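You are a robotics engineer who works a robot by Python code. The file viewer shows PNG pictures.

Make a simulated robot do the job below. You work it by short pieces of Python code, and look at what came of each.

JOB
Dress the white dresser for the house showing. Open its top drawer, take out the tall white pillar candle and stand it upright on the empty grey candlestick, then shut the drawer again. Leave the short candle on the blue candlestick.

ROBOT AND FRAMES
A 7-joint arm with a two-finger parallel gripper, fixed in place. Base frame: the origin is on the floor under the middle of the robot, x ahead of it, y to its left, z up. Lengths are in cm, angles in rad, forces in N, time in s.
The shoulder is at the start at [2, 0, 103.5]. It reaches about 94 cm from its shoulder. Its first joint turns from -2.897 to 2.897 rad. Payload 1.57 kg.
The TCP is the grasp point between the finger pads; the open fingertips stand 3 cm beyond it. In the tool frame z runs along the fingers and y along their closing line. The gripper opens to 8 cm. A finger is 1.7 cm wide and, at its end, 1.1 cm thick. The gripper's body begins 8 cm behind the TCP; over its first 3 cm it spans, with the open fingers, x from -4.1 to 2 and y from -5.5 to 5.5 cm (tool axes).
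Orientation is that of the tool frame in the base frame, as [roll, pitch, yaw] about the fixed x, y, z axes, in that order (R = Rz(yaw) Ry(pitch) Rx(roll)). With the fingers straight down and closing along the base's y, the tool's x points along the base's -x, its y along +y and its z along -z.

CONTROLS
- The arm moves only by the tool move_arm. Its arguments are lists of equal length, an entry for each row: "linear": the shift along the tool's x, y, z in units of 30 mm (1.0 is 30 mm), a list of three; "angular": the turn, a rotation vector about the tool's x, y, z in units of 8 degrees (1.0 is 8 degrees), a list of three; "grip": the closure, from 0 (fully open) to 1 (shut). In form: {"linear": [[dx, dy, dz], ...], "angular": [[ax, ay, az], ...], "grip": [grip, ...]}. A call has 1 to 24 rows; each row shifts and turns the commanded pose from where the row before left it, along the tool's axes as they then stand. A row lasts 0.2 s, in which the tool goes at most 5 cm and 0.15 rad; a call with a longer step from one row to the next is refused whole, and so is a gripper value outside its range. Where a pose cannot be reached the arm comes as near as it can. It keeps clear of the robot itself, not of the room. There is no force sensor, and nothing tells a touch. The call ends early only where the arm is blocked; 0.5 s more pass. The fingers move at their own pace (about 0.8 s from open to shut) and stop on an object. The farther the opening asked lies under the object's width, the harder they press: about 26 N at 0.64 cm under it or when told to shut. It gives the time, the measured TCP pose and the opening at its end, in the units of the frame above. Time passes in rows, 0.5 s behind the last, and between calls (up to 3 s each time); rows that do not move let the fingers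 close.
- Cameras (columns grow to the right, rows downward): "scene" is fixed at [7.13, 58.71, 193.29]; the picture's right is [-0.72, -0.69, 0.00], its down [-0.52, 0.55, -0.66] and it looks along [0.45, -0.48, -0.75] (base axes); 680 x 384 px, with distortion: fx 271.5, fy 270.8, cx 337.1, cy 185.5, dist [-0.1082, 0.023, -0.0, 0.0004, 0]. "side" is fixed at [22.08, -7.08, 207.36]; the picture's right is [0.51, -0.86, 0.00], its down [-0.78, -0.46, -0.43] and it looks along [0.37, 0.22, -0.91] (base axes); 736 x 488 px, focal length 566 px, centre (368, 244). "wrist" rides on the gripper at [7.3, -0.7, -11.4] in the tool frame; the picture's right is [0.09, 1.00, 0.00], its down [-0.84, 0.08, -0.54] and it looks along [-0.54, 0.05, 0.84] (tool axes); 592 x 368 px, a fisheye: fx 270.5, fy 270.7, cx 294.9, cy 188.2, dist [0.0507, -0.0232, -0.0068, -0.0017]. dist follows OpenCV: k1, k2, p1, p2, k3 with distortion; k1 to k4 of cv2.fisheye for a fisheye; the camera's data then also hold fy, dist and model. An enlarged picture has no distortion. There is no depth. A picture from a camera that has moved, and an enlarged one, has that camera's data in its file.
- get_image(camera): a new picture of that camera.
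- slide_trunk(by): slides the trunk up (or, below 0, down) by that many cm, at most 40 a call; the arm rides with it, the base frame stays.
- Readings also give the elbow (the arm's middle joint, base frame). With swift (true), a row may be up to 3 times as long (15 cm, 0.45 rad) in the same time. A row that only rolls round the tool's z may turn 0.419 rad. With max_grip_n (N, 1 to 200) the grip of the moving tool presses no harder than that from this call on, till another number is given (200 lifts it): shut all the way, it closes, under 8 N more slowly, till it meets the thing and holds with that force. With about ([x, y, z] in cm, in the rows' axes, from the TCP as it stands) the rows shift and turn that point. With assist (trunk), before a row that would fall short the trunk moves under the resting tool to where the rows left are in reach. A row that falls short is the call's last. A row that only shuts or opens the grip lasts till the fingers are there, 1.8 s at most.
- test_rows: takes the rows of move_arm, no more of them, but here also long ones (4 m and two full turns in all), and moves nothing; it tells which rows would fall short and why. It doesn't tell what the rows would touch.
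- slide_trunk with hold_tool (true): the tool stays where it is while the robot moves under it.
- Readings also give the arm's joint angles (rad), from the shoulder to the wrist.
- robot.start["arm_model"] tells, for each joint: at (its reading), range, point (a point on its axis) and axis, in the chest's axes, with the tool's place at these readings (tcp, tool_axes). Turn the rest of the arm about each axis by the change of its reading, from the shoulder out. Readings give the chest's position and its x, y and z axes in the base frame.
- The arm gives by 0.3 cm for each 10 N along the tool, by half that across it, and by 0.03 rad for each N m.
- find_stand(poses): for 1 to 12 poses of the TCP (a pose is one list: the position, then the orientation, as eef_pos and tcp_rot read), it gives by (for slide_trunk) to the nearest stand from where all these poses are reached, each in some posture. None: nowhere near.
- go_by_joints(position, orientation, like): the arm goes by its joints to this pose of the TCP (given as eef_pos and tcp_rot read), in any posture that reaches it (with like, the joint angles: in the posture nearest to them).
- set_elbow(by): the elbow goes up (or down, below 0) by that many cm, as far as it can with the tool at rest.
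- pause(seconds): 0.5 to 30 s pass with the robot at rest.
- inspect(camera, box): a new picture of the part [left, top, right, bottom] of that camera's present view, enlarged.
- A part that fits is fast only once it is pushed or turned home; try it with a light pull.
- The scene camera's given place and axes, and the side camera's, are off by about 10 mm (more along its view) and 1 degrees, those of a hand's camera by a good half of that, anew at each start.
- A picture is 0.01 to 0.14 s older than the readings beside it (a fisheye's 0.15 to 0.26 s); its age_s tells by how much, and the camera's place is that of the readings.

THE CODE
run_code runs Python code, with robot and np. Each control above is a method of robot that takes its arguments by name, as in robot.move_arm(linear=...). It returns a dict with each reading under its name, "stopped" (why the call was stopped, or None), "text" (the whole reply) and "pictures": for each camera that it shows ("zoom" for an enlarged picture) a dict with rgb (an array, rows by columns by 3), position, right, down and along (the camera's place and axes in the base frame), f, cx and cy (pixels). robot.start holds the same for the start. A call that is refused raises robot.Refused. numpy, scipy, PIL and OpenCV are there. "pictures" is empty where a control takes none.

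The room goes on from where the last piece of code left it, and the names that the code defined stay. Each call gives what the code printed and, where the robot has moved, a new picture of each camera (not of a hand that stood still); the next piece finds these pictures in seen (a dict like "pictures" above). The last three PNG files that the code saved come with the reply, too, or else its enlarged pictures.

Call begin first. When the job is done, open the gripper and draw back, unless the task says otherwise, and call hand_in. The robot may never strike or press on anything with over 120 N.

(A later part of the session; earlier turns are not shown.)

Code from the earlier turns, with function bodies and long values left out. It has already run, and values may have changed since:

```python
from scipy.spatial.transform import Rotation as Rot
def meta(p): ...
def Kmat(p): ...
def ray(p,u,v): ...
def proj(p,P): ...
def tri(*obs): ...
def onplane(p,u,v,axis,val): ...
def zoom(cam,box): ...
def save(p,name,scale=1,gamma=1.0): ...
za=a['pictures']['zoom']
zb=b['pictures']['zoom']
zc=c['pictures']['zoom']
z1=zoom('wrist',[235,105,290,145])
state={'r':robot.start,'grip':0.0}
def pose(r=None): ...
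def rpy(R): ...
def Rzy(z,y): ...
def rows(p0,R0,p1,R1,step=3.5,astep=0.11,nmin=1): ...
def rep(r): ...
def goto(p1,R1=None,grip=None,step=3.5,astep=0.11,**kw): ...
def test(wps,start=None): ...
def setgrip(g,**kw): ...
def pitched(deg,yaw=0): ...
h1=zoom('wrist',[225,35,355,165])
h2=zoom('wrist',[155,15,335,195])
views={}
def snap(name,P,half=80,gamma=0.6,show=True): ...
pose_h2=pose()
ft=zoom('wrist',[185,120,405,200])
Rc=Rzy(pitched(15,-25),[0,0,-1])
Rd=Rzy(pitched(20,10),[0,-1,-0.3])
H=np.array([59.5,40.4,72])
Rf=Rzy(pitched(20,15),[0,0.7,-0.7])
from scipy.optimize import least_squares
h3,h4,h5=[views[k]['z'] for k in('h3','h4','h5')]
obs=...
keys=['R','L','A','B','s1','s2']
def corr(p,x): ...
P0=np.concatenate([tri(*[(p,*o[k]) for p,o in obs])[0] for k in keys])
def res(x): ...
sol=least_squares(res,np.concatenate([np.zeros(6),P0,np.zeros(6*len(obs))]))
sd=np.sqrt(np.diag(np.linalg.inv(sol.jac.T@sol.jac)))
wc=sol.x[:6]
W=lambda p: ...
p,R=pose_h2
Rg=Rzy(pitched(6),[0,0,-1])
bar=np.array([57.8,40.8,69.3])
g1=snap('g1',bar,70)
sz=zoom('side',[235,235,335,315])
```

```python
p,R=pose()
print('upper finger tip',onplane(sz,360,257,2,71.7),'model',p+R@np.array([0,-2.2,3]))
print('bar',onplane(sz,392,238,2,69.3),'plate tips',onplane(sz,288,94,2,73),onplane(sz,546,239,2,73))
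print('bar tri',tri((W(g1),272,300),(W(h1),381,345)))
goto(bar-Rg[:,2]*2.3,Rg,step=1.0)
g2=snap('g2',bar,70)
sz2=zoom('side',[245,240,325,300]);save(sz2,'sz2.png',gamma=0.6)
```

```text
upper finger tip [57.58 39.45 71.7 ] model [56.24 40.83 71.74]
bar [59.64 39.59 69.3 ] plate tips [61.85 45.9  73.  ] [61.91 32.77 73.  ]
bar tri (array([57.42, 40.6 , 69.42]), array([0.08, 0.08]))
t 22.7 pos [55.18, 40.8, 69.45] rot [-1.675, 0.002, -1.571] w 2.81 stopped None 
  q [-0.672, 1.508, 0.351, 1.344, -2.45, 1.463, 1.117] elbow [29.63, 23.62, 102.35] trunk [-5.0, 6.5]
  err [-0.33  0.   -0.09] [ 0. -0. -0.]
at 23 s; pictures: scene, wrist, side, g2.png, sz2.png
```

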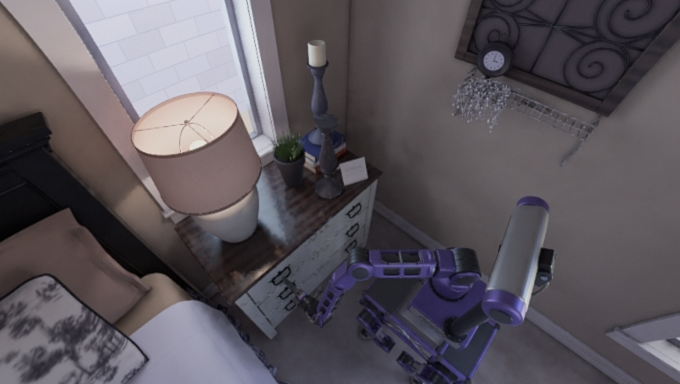

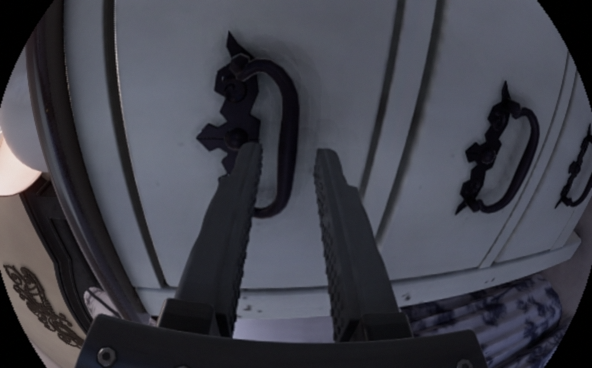

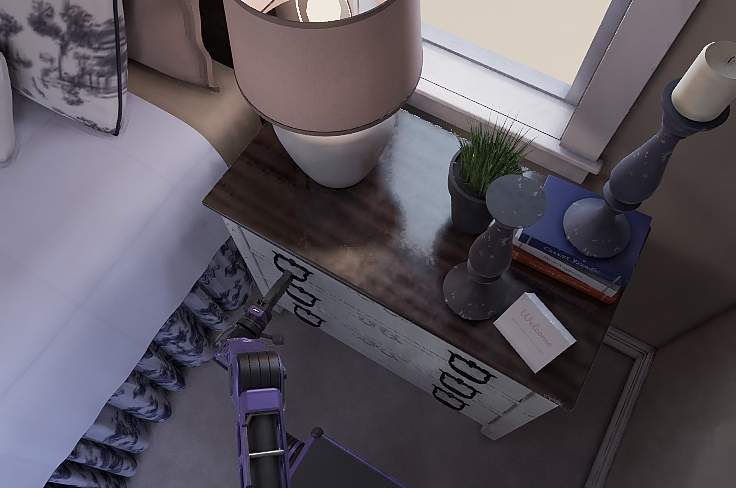

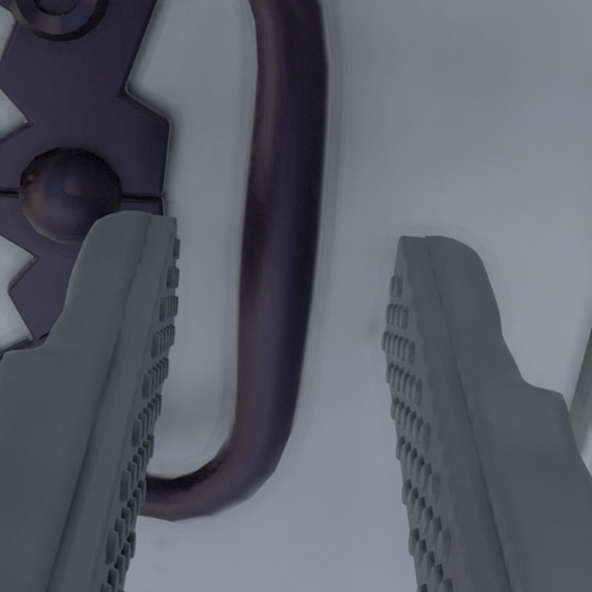

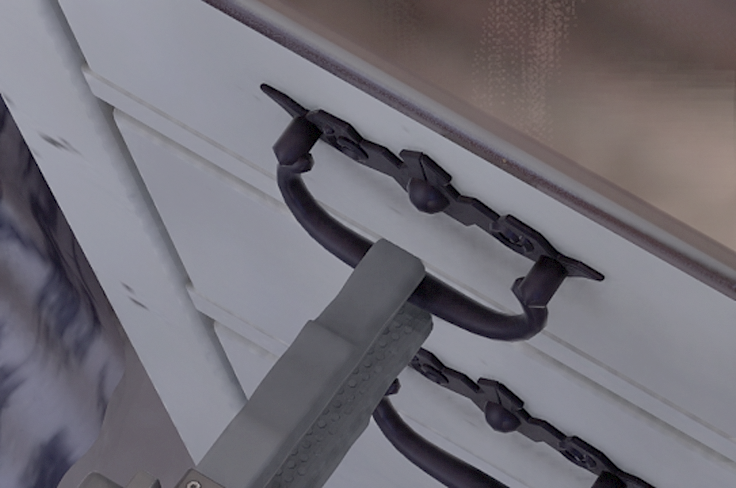

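```python
print('upper finger tip',onplane(sz2,405,251,2,71.3))
def rel(d,grip=None,step=3.5,**kw):
    p,R=pose(); return goto(p+np.array(d,float),R,grip=grip,step=step,**kw)
setgrip(0.74)
rel(Rg[:,2]*1.4,step=0.7)
sz3=zoom('side',[245,240,325,300]);save(sz3,'sz3.png',gamma=0.6)
setgrip(1.0)
g3=snap('g3',bar,70)
sz4=zoom('side',[245,240,325,300]);save(sz4,'sz4.png',gamma=0.6)
```

```text
upper finger tip [59.91 39.28 71.3 ]
t 23.3 pos [55.21, 40.68, 69.59] rot [-1.675, 0.002, -1.571] w 2.1 stopped None 
  q [-0.67, 1.504, 0.351, 1.347, -2.45, 1.463, 1.117] elbow [29.6, 23.32, 102.37] trunk [-5.0, 6.5]
t 24.4 pos [56.69, 40.74, 69.47] rot [-1.675, 0.002, -1.571] w 2.1 stopped None 
  q [-0.667, 1.518, 0.34, 1.299, -2.456, 1.429, 1.105] elbow [29.87, 23.53, 101.8] trunk [-5.0, 6.5]
  err [0.09 0.06 0.03] [0. 0. 0.]
t 24.9 pos [56.69, 40.82, 69.52] rot [-1.673, 0.002, -1.571] w 1.13 stopped None 
  q [-0.667, 1.518, 0.34, 1.3, -2.456, 1.429, 1.105] elbow [29.87, 23.53, 101.8] trunk [-5.0, 6.5]
at 25 s; pictures: scene, wrist, side, sz3.png, g3.png, sz4.png
```

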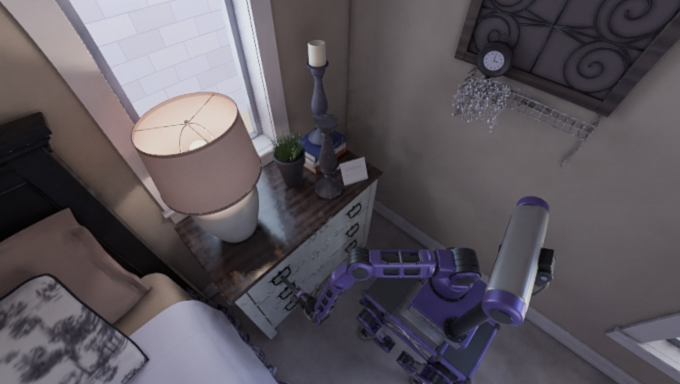

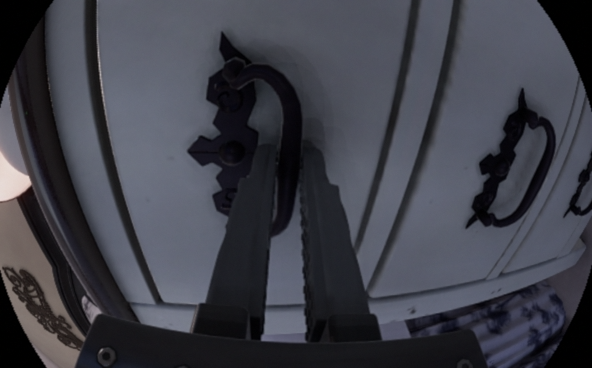

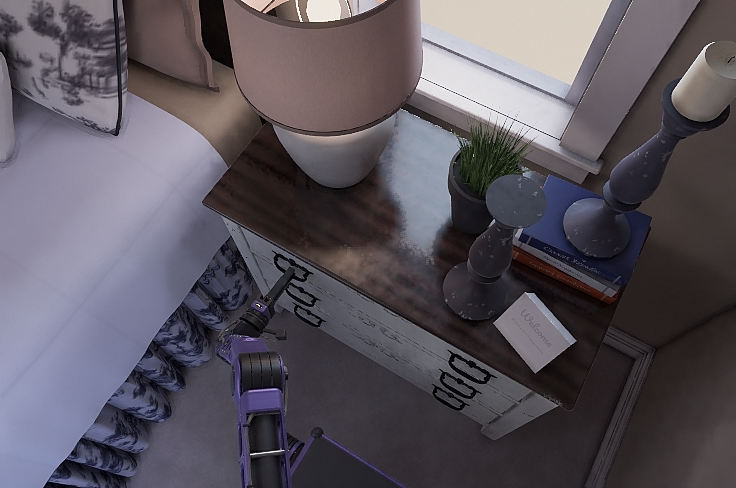

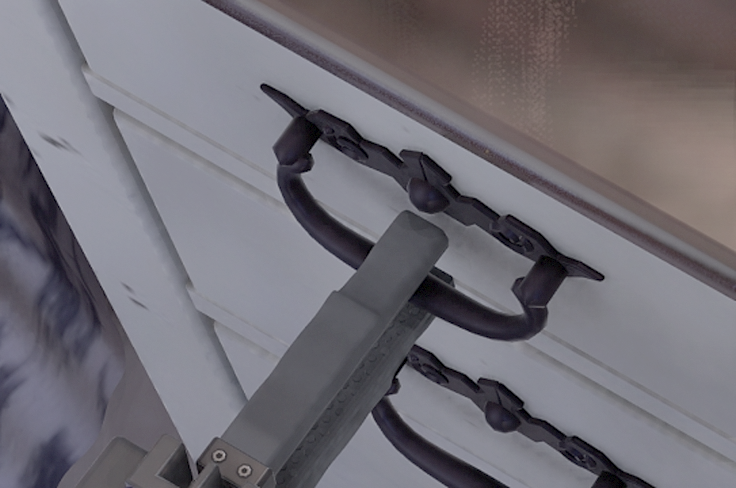

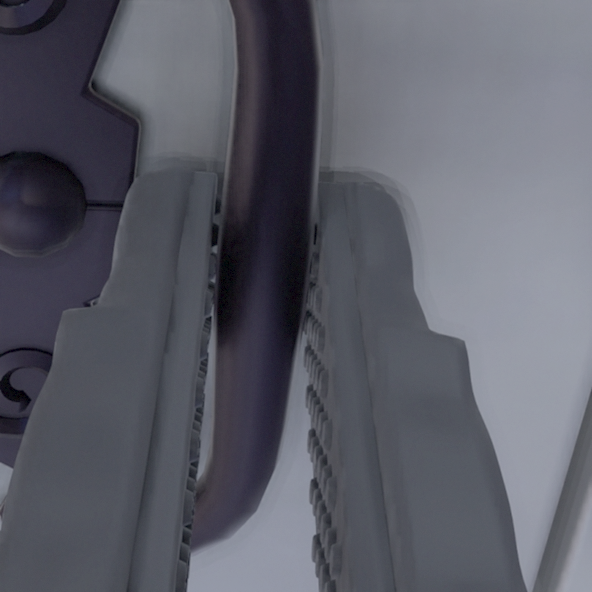

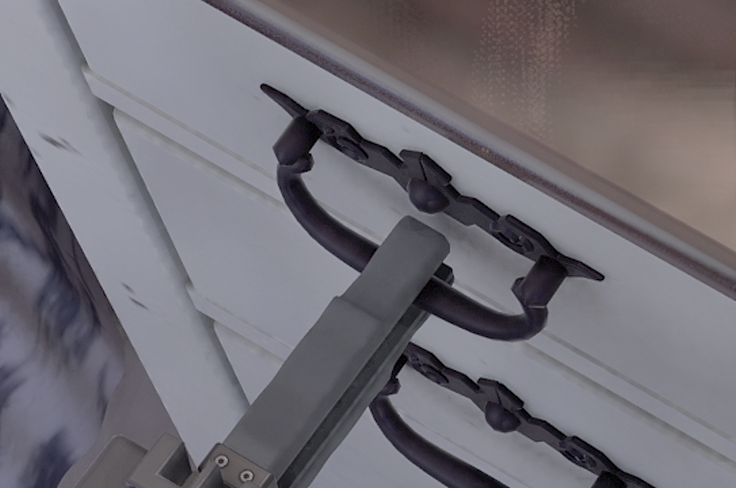

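```python
grasp_pose=pose()
def smooth(d,n,grip=None,**kw):
    p,R=pose()
    if grip is not None: state['grip']=grip
    s_=(1-np.cos(np.linspace(0,np.pi,n+1)))/2
    L=[(R.T@np.array(d,float)*ds/3).tolist() for ds in np.diff(s_)]
    r=robot.move_arm(linear=L,angular=[[0,0,0]]*n,grip=[state['grip']]*n,**kw);rep(r)
    print('  err',pose()[0]-p-np.array(d));return r
smooth([-5,0,0],12)
g4=snap('g4',bar-[5,0,0],70)
```

```text
t 27.6 pos [51.95, 40.9, 69.48] rot [-1.672, 0.003, -1.57] w 1.12 stopped None 
  q [-0.693, 1.478, 0.374, 1.438, -2.429, 1.543, 1.145] elbow [28.96, 24.05, 102.59] trunk [-5.0, 6.5]
  err [ 0.26  0.08 -0.04]
at 28 s; pictures: scene, wrist, side, g4.png
```

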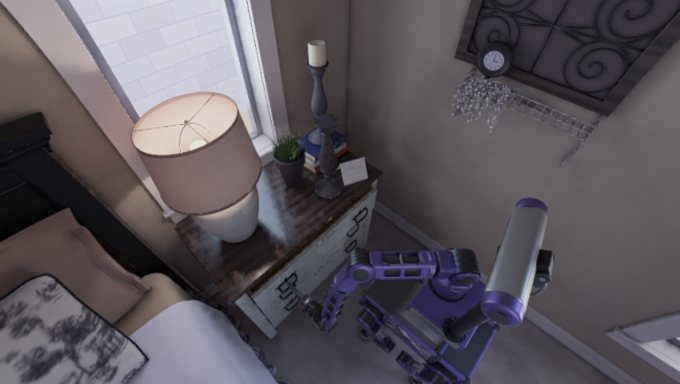

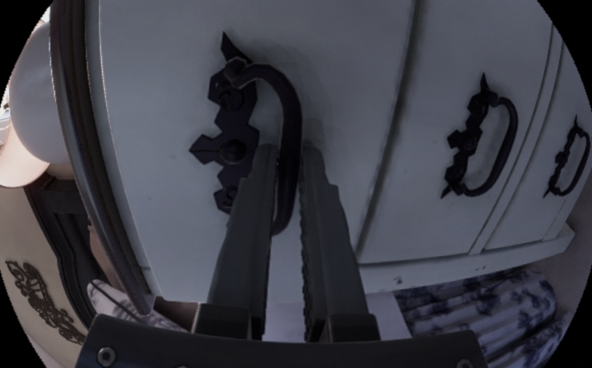

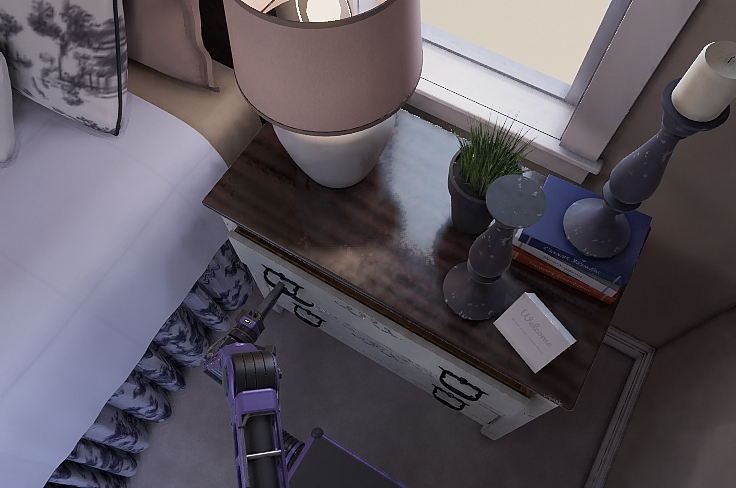

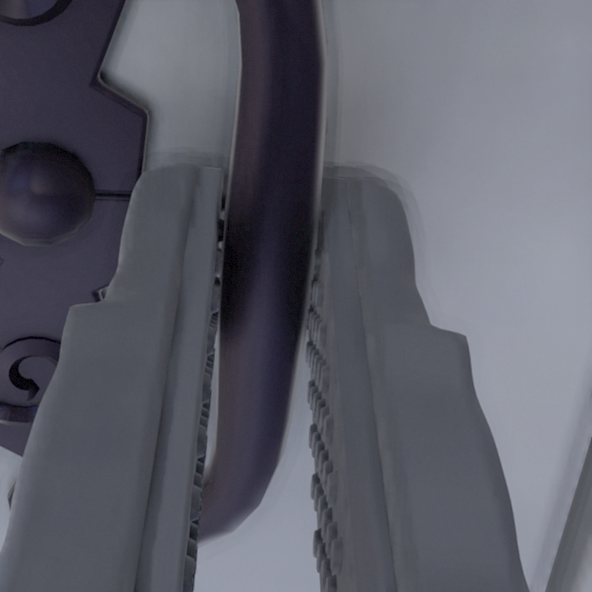

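```python
smooth([-14,0,0],24)
```

```text
t 32.6 pos [37.86, 40.89, 69.53] rot [-1.674, 0.004, -1.57] w 1.12 stopped None 
  q [-0.909, 1.421, 0.379, 1.686, -2.19, 1.751, 1.323] elbow [23.06, 29.02, 104.29] trunk [-4.3, 7.2]
  err [-0.09 -0.01  0.05]
at 33 s; pictures: scene, wrist, side
```

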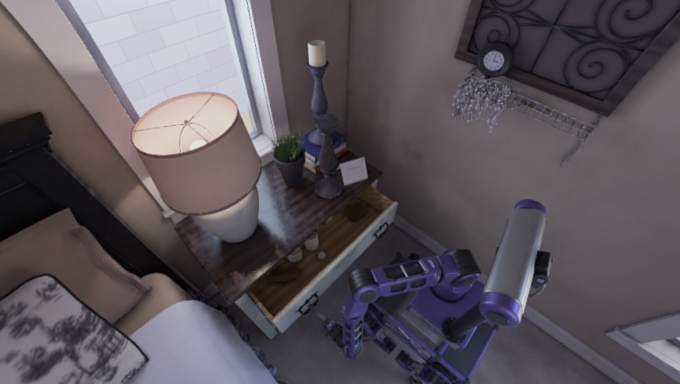

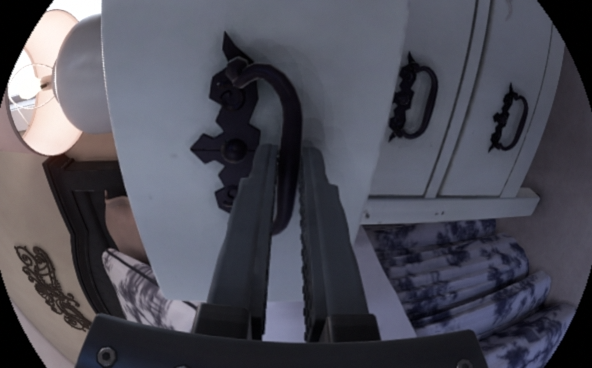

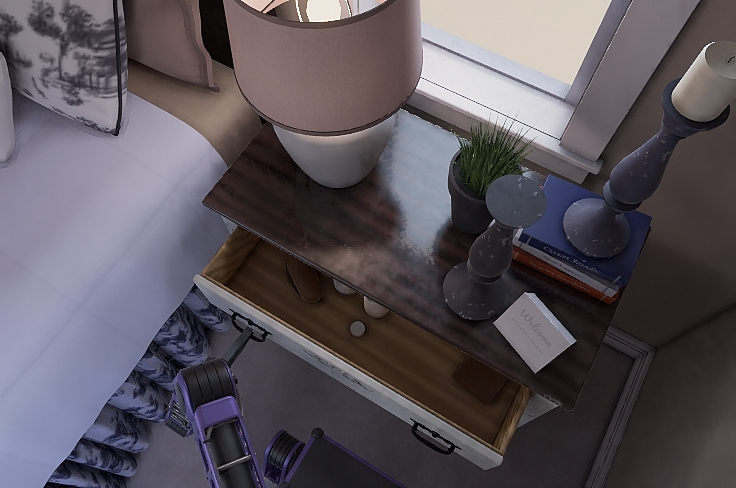

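```python
smooth([-6,0,0],16)
d1=zoom('side',[265,250,415,370]);save(d1,'d1.png',gamma=0.6)
d2=zoom('scene',[270,215,360,295]);save(d2,'d2.png',gamma=0.6)
```

```text
t 36.1 pos [31.9, 40.85, 69.62] rot [-1.67, 0.004, -1.57] w 1.12 stopped None 
  q [-1.121, 1.401, 0.286, 1.723, -1.977, 1.721, 1.442] elbow [16.68, 32.72, 105.28] trunk [-3.7, 7.8]
  err [ 0.04 -0.04  0.09]
at 36 s; pictures: scene, wrist, side, d1.png, d2.png
```

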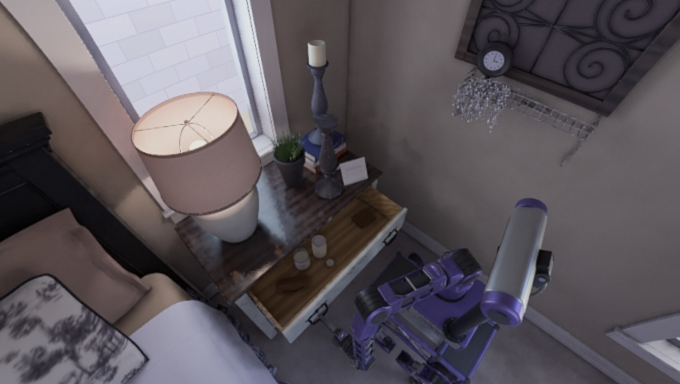

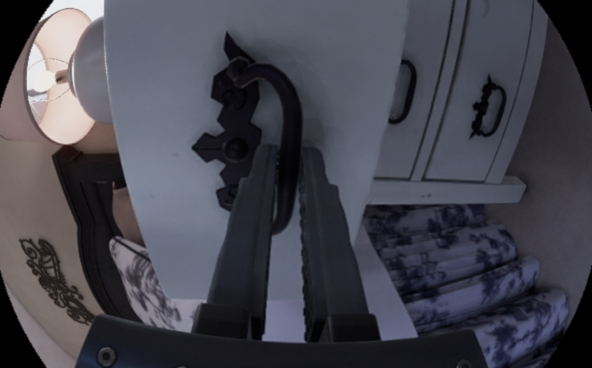

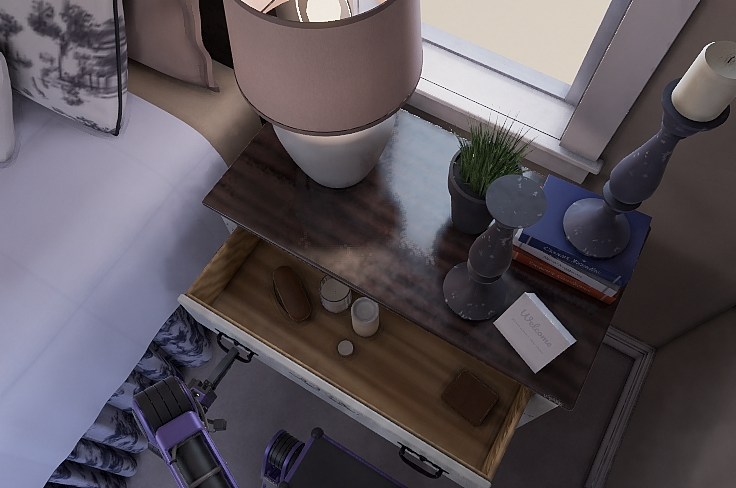

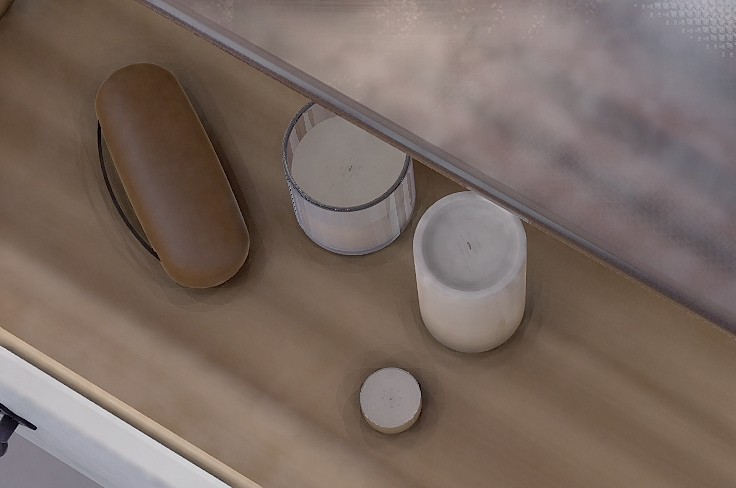

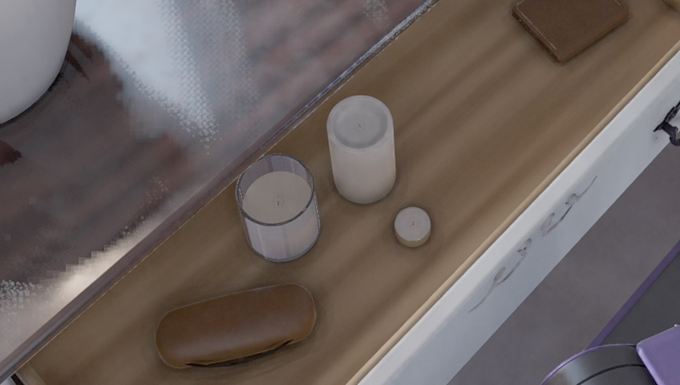

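```python
print('pillar top',tri((d1,470,243),(d2,360,122)),'tealight',tri((d1,391,398),(d2,412,223)),'jar',tri((d1,349,168),(d2,279,203)))
p0=pose()[0]
for i in range(3):
    smooth([-1.7,0,0],7)
    e=pose()[0][0]-(p0[0]-1.7*(i+1)); print('lag',e)
    if e>0.35: break
```

```text
pillar top (array([59.9 , 16.37, 74.73]), array([0.02, 0.02])) tealight (array([51.58, 17.25, 64.1 ]), array([0., 0.])) jar (array([62.04, 26.76, 68.3 ]), array([0.05, 0.05]))
t 37.5 pos [30.28, 40.92, 69.67] rot [-1.67, 0.004, -1.57] w 1.12 stopped None 
  q [-1.178, 1.4, 0.265, 1.726, -1.922, 1.71, 1.466] elbow [14.65, 33.66, 105.75] trunk [-4.2, 7.3]
  err [0.08 0.07 0.05]
lag 0.08000000000000185
t 39.1 pos [28.53, 40.76, 69.62] rot [-1.675, 0.004, -1.571] w 1.12 stopped None 
  q [-1.201, 1.401, 0.284, 1.737, -1.895, 1.73, 1.475] elbow [14.01, 33.97, 105.58] trunk [-4.2, 7.3]
  err [-0.05 -0.16 -0.05]
lag 0.030000000000001137
t 40.9 pos [26.69, 40.85, 69.55] rot [-1.675, 0.004, -1.571] w 1.12 stopped None 
  q [-1.285, 1.375, 0.241, 1.754, -1.813, 1.693, 1.501] elbow [11.33, 34.71, 105.92] trunk [-4.2, 7.3]
  err [-0.14  0.09 -0.07]
lag -0.10999999999999588
at 41 s; pictures: scene, wrist, side
```

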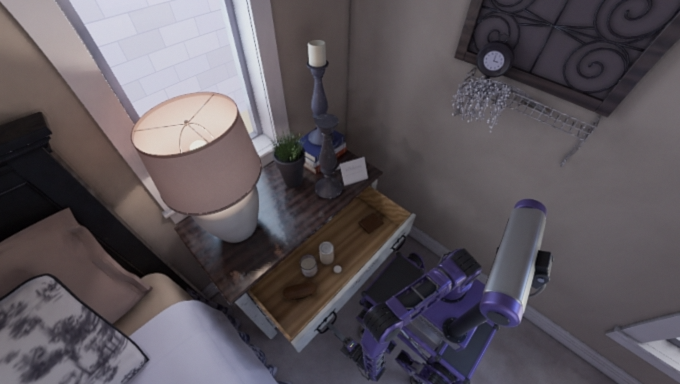

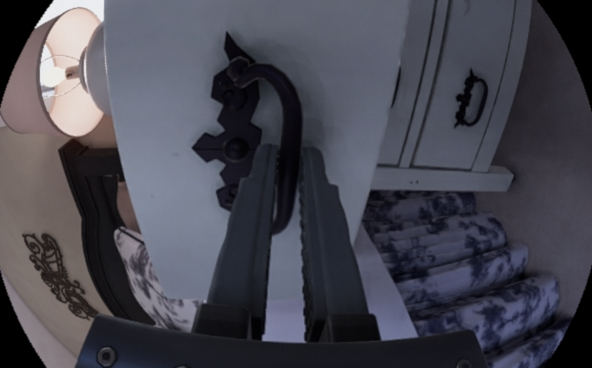

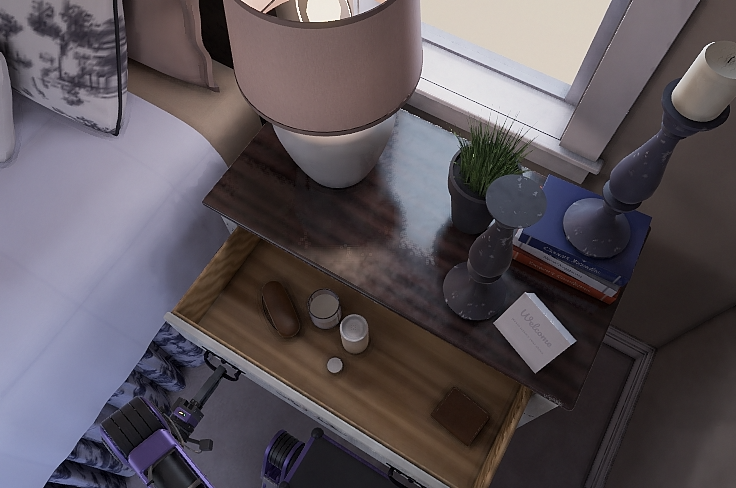

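```python
open_pose=pose()
setgrip(0.68)
smooth(-Rg[:,2]*5,6)
AM=robot.start['arm_model']
def fk(q,chest):
    T=np.eye(4);pts=[]
    for i in range(7):
        ax=np.array(AM['axis'][i]);ax=ax/np.linalg.norm(ax);pt=np.array(AM['point'][i])
        pts.append((T@np.r_[pt,1])[:3]+chest)
        Rr=Rot.from_rotvec(ax*(q[i]-AM['at'][i])).as_matrix()
        M=np.eye(4);M[:3,:3]=Rr;M[:3,3]=pt-Rr@pt;T=T@M
    return (T@np.r_[AM['tcp'],1])[:3]+chest,T[:3,:3]@np.array(AM['tool_axes']).T,np.array(pts)
lo,hi=np.array(AM['range']).T
def ik(p,R,q0,chest):
    def f(q):
        pp,RR,_=fk(q,chest);return np.r_[pp-p,30*Rot.from_matrix(RR@R.T).as_rotvec(),0.05*(q-q0)]
    s_=least_squares(f,np.clip(q0,lo+1e-3,hi-1e-3),bounds=(lo,hi));return s_.x,np.linalg.norm(s_.fun[:6])
r=state['r'];print(fk(r['joint angles'],np.array(r['chest position']))[0],r['chest position'])
def Rp(pit,yaw): 
    b_=np.radians(yaw);return Rzy(pitched(pit,yaw),[-np.sin(b_),np.cos(b_),0])
for pit in (35,40,45,50):
    for name,P,yaw,cz in (('pick',[53,17,71],18,103.5),('place',[72,-4,137],-3,109.5),('above',[72,-4,141],-3,109.5)):
        q,e=ik(np.array(P,float),Rp(pit,yaw),np.array([0,0.5,0,1.2,0,0.3,0.]),np.array([0,0,cz]))
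        print(pit,name,q,round(e,2),fk(q,np.array([0,0,cz]))[2][[3,5]].ravel())
    print(robot.find_stand(poses=[[53,17,71,*rpy(Rp(pit,18))],[72,-4,141,*rpy(Rp(pit,-3))]])['text'])
```

```text
t 41.4 pos [26.43, 40.83, 69.4] rot [-1.676, 0.002, -1.571] w 2.61 stopped None 
  q [-1.288, 1.379, 0.244, 1.752, -1.808, 1.696, 1.501] elbow [11.23, 34.88, 105.82] trunk [-4.2, 7.3]
t 43.1 pos [21.63, 40.81, 70.14] rot [-1.675, 0.002, -1.571] w 2.61 stopped None 
  q [-1.389, 1.375, 0.265, 1.758, -1.703, 1.723, 1.525] elbow [7.79, 35.61, 105.86] trunk [-4.2, 7.3]
  err [ 0.17 -0.02  0.22]
[21.59 40.8  70.18] [-0.0, -0.03, 102.68]
35 pick [-0.24  1.03  0.08  2.14  0.02 -0.99 -0.09] 0.0 [ 33.7    8.15 118.91  35.47  11.3   83.9 ]
35 place [ 0.05  0.41 -0.01  1.01  0.02  0.76 -0.01] 0.0 [ 19.59  -0.95 141.1   53.59  -3.04 149.9 ]
35 above [ 0.05  0.46 -0.01  0.81  0.01  0.91 -0.01] 0.0 [ 21.29  -1.07 140.09  53.59  -3.04 153.9 ]
by: None
40 pick [-0.25  0.99  0.08  2.13  0.03 -0.85 -0.08] 0.0 [ 32.97   8.24 120.29  36.61  11.67  85.46]
40 place [ 0.05  0.47 -0.01  0.86  0.01  0.93 -0.01] 0.0 [ 21.62  -1.07 139.88  54.79  -3.1  151.46]
40 above [ 0.06  0.57 -0.01  0.59  0.01  1.12 -0.01] 0.0 [ 24.32  -1.27 137.94  54.79  -3.1  155.46]
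by: None
45 pick [-0.26  0.95  0.07  2.11  0.04 -0.7  -0.08] 0.0 [ 32.27   8.38 121.45  37.87  12.08  86.91]
45 place [ 0.05  0.57 -0.01  0.67  0.01  1.12 -0.01] 0.0 [ 24.32  -1.26 137.95  56.11  -3.17 152.91]
45 above [ 0.06  0.75  0.03  0.2  -0.02  1.39 -0.  ] 0.51 [ 29.18  -1.59 133.32  55.64  -3.14 156.47]
by: None
50 pick [-0.28  0.92  0.05  2.08  0.05 -0.56 -0.08] 0.0 [ 31.65   8.6  122.37  39.24  12.53  88.23]
50 place [ 0.06  0.79  0.    0.21  0.    1.44 -0.  ] 0.03 [ 30.03  -1.64 132.32  57.53  -3.24 154.21]
50 above [ 0.07  0.75  0.08  0.2  -0.07  1.45  0.  ] 2.08 [ 29.17  -1.59 133.34  55.6   -3.13 156.52]
by: None
at 43 s; pictures: scene, wrist, side
```

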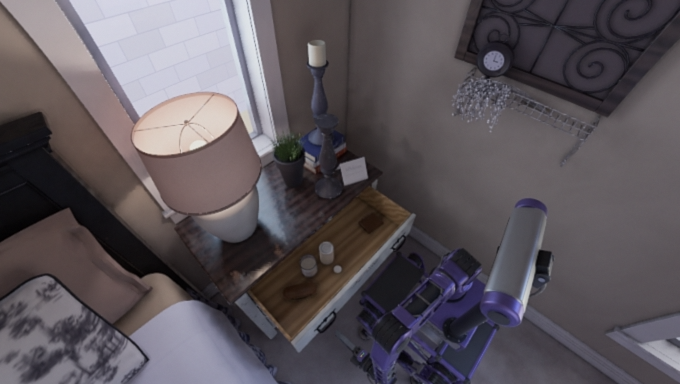

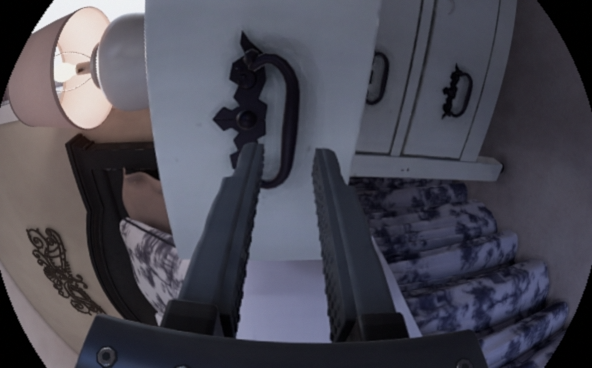

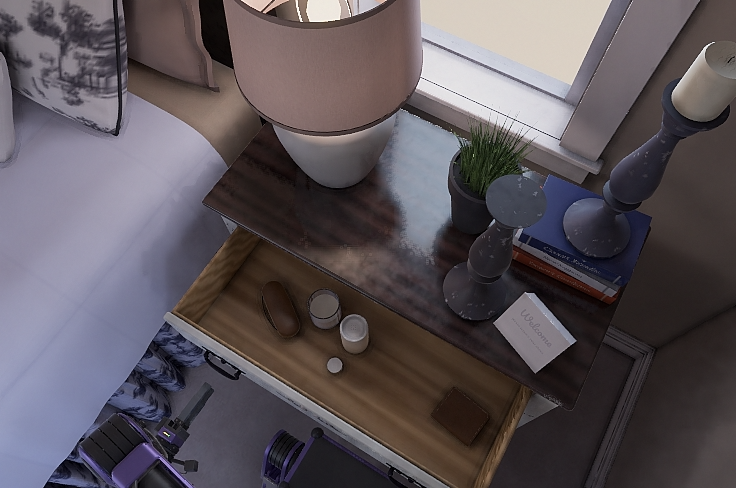

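```python
for pit in (20,30,35,40,45,50,60):
    out=[]
    for P,yaw in (([53,17,71],18),([53,17,90],18),([72,-4,136],-3),([72,-4,140],-3)):
        R=Rp(pit,yaw)
        out.append((robot.find_stand(poses=[[*P,*rpy(R)]])['text'],robot.find_stand(poses=[[*P,*rpy(R@np.diag([-1,-1,1]))]])['text']))
    print(pit,out)
```

```text
20 [('by: 0.0', 'by: 0.0'), ('by: 0.0', 'by: 0.0'), ('by: 0.0', 'by: 0.0'), ('by: 0.0', 'by: 0.0')]
30 [('by: 0.0', 'by: 0.0'), ('by: 0.0', 'by: 0.0'), ('by: 0.0', 'by: 0.0'), ('by: None', 'by: None')]
35 [('by: 0.0', 'by: 0.0'), ('by: 0.0', 'by: 0.0'), ('by: None', 'by: None'), ('by: None', 'by: None')]
40 [('by: 0.0', 'by: 0.0'), ('by: 0.0', 'by: 0.0'), ('by: None', 'by: None'), ('by: None', 'by: None')]
45 [('by: 0.0', 'by: 0.0'), ('by: 0.0', 'by: 0.0'), ('by: None', 'by: None'), ('by: None', 'by: None')]
50 [('by: 0.0', 'by: 0.0'), ('by: 0.0', 'by: 0.0'), ('by: None', 'by: None'), ('by: None', 'by: None')]
60 [('by: 0.0', 'by: 0.0'), ('by: 0.0', 'by: 0.0'), ('by: None', 'by: None'), ('by: None', 'by: None')]
at 43 s; pictures: scene, wrist, side
```

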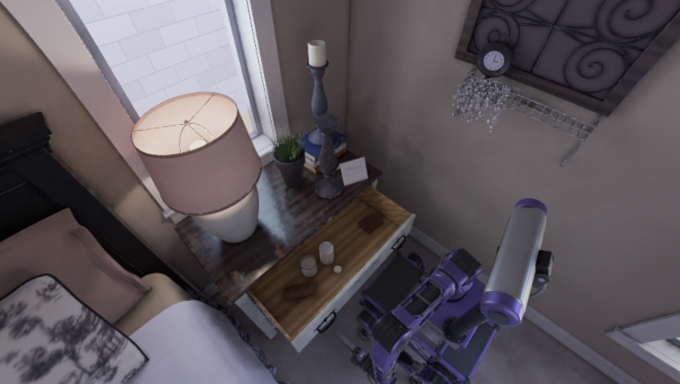

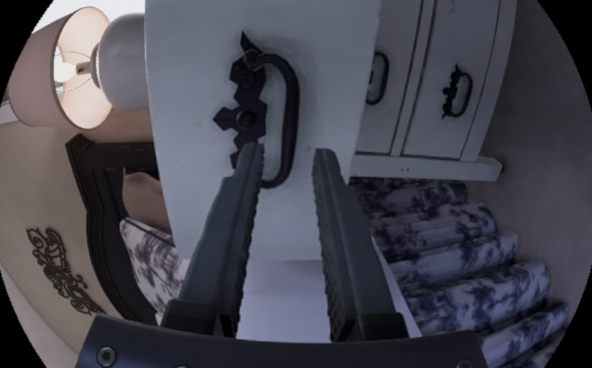

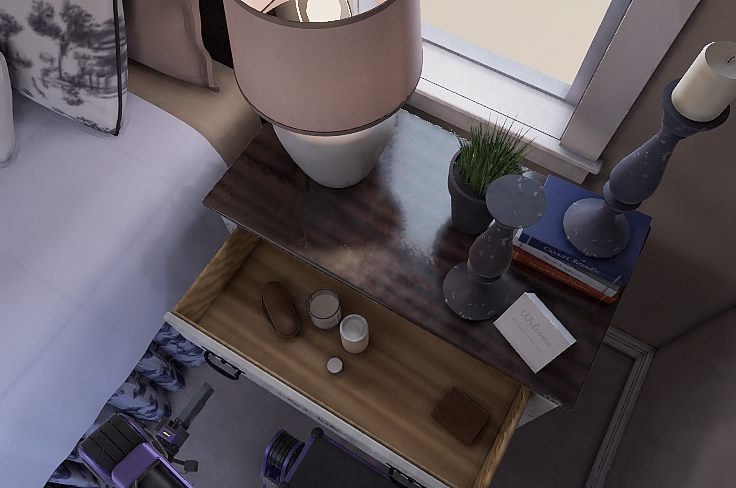

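```python
Rv=Rzy(pitched(40),[0,0,-1])
test([((22,40.8,86),Rzy(pitched(20),[0,0,-1])),((35,38,100),Rv),((42,25,108),Rzy(pitched(55),[0,0,-1])),((44,15,115),Rp(55,10))])
```

```text
would fall short: row 3 (row 3: the arm would meet the robot's body; short by 6.1 cm and 0.105 rad; another posture of the arm reaches the last pose; with assist the robot looks for a place from which the rows are in reach)
at 43 s; pictures: scene, wrist, side
```

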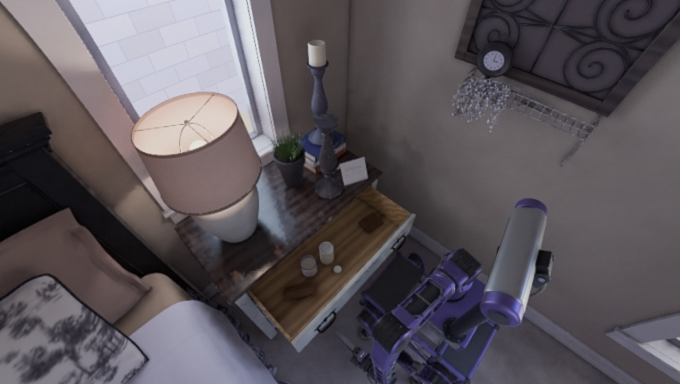

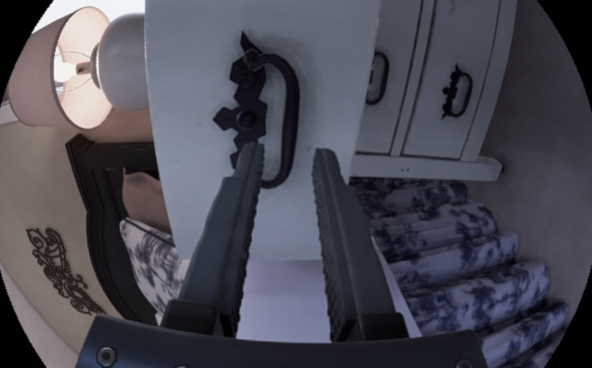

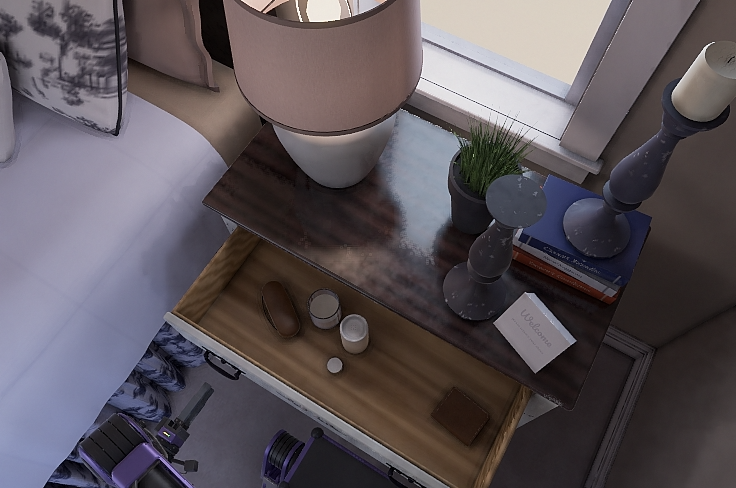

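```python
goto((22,40.8,86),Rzy(pitched(20),[0,0,-1]))
goto((35,38,100),Rv,grip=0)
test([((48,30,104),Rzy(pitched(55),[0,0,-1])),((50,15,115),Rp(60,10))])
test([((48,30,104),Rzy(pitched(70),[-1,0.5,0])),((50,15,115),Rp(70,10))])
test([((46,30,104),Rp(75,10)),((50,15,115),Rp(70,10))])
```

```text
t 44.5 pos [22.1, 40.73, 85.8] rot [-1.921, -0.004, -1.566] w 2.61 stopped None 
  q [-1.215, 0.846, 0.438, 2.087, -1.616, 1.529, 1.292] elbow [10.66, 27.88, 124.65] trunk [-4.9, 6.6]
  err [ 0.1  -0.07 -0.2 ] [-0.    0.    0.01]
t 46.2 pos [35.1, 38.0, 100.13] rot [-2.271, 0.008, -1.573] w 8.0 stopped None 
  q [-0.735, 0.332, 0.506, 2.063, -1.347, 0.977, 0.569] elbow [11.59, 11.26, 136.47] trunk [-4.9, 6.6]
  err [0.1  0.   0.13] [ 0.01  0.   -0.  ]
every row is in reach
every row is in reach
every row is in reach
at 46 s; pictures: scene, wrist, side
```

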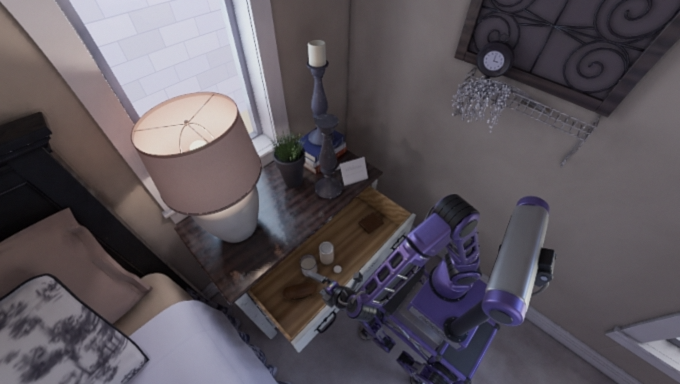

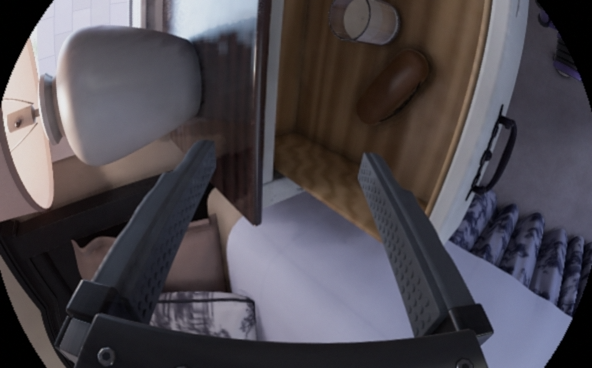

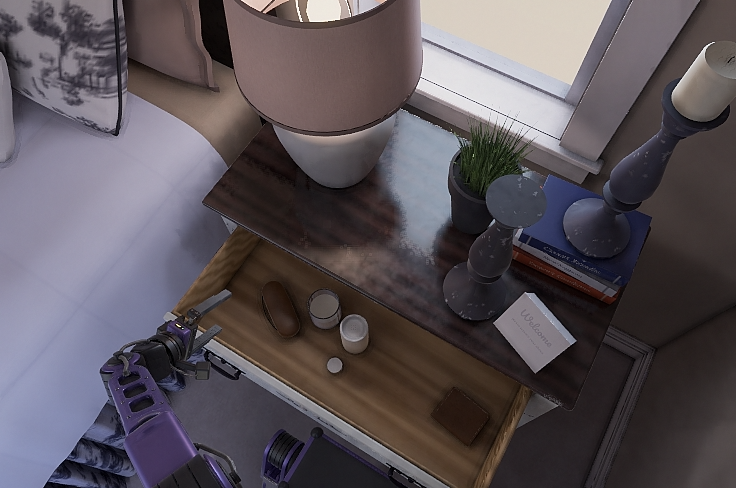

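```python
goto((46,30,104),Rp(75,10))
goto((48,17,100),Rp(75,10))
cand=np.array([53,17,72.])
c1=snap('c1',cand,50)
goto((50,12,116),Rp(70,10))
r=robot.slide_trunk(by=state['r']['trunk travel left (down, up)'][1]);rep(r)
print(r['chest position'])
```

```text
t 49.4 pos [45.71, 30.03, 104.01] rot [-3.138, 0.262, -2.964] w 8.0 stopped None 
  q [-0.295, 0.333, 0.447, 1.682, -0.34, 0.953, 0.698] elbow [15.85, 5.89, 136.57] trunk [-4.9, 6.6]
  err [-0.29  0.03  0.01] [-0. -0.  0.]
t 50.6 pos [47.96, 16.93, 99.96] rot [-3.14, 0.262, -2.964] w 8.0 stopped None 
  q [-0.037, 0.251, 0.391, 1.911, -0.227, 0.752, 0.375] elbow [13.91, 1.77, 137.13] trunk [-4.9, 6.6]
  err [-0.04 -0.07 -0.04] [-0. -0.  0.]
t 52.1 pos [50.2, 11.93, 116.14] rot [3.139, 0.351, -2.974] w 8.0 stopped None 
  q [0.079, 0.094, 0.361, 1.635, -0.079, 1.072, 0.133] elbow [8.74, 0.79, 139.18] trunk [-4.9, 6.6]
  err [ 0.2  -0.07  0.14] [ 0.   -0.   -0.01]
t 53.4 pos [50.18, 11.91, 122.6] rot [3.141, 0.349, -2.974] w 8.0 stopped None 
  q [0.124, 0.096, 0.412, 1.635, -0.087, 1.072, 0.14] elbow [8.95, 0.4, 145.68] trunk [-11.5, 0.0]
[-0.07, -0.06, 110.01]
at 53 s; pictures: scene, wrist, side, c1.png
```

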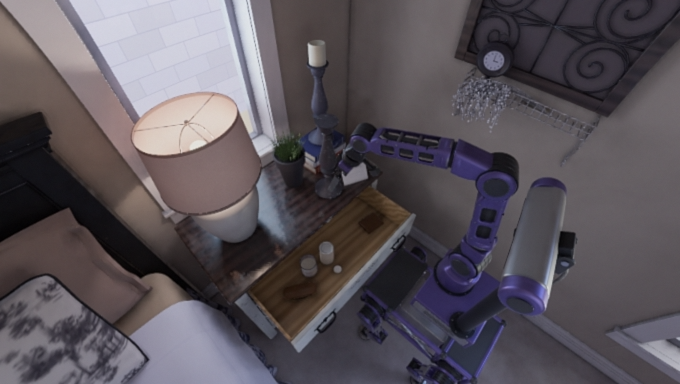

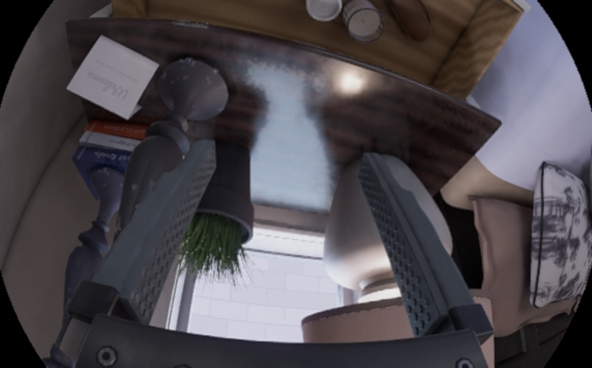

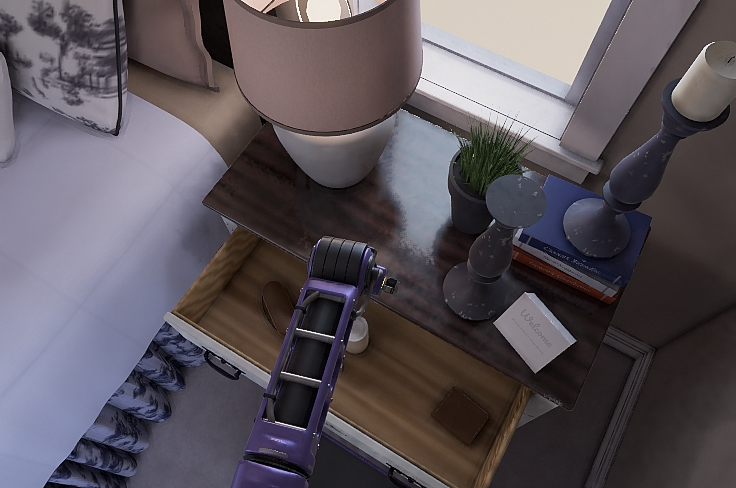

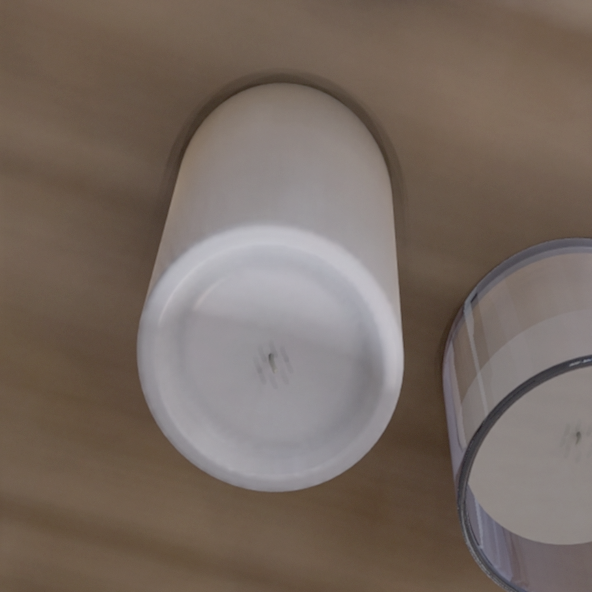

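```python
for pit in (35,40,45):
    print(pit);test([((55,-2,138),Rp(55,-3)),((62,-4,140),Rp(pit,-3)),((72,-4,140),Rp(pit,-3)),((72,-4,137),Rp(pit,-3))])
cs=np.array([71.5,-3.5,127.5])
goto((52,2,136),Rp(70,0))
k1=snap('k1',cs,70)
goto((58,-3.5,134),Rp(40,-3))
k2=snap('k2',cs,70)
goto((60,-8,140),Rp(55,5))
k3=snap('k3',cs,70)
```

```text
35
every row is in reach
40
every row is in reach
45
every row is in reach
t 54.9 pos [51.97, 2.16, 135.92] rot [3.141, 0.348, -3.141] w 8.0 stopped None 
  q [0.208, 0.166, 0.318, 1.162, -0.082, 1.475, 0.089] elbow [11.33, -0.87, 144.88] trunk [-11.5, 0.0]
  err [-0.03  0.16 -0.08] [0. 0. 0.]
t 57.6 pos [58.07, -3.53, 133.92] rot [3.141, 0.875, 3.094] w 8.0 stopped None 
  q [1.536, 0.127, 1.595, 1.597, -0.267, 0.681, 0.182] elbow [5.85, -4.32, 145.85] trunk [-11.5, 0.0]
  err [ 0.07 -0.03 -0.08] [ 0.   -0.    0.01]
t 58.7 pos [59.92, -8.01, 140.13] rot [-3.139, 0.608, -3.06] w 8.0 stopped None 
  q [0.838, 0.492, 1.234, 0.911, -0.538, 1.393, 0.038] elbow [16.48, -11.12, 141.37] trunk [-11.5, 0.0]
  err [-0.08 -0.01  0.13] [-0.    0.   -0.01]
at 59 s; pictures: scene, wrist, side, k1.png, k2.png, k3.png
```

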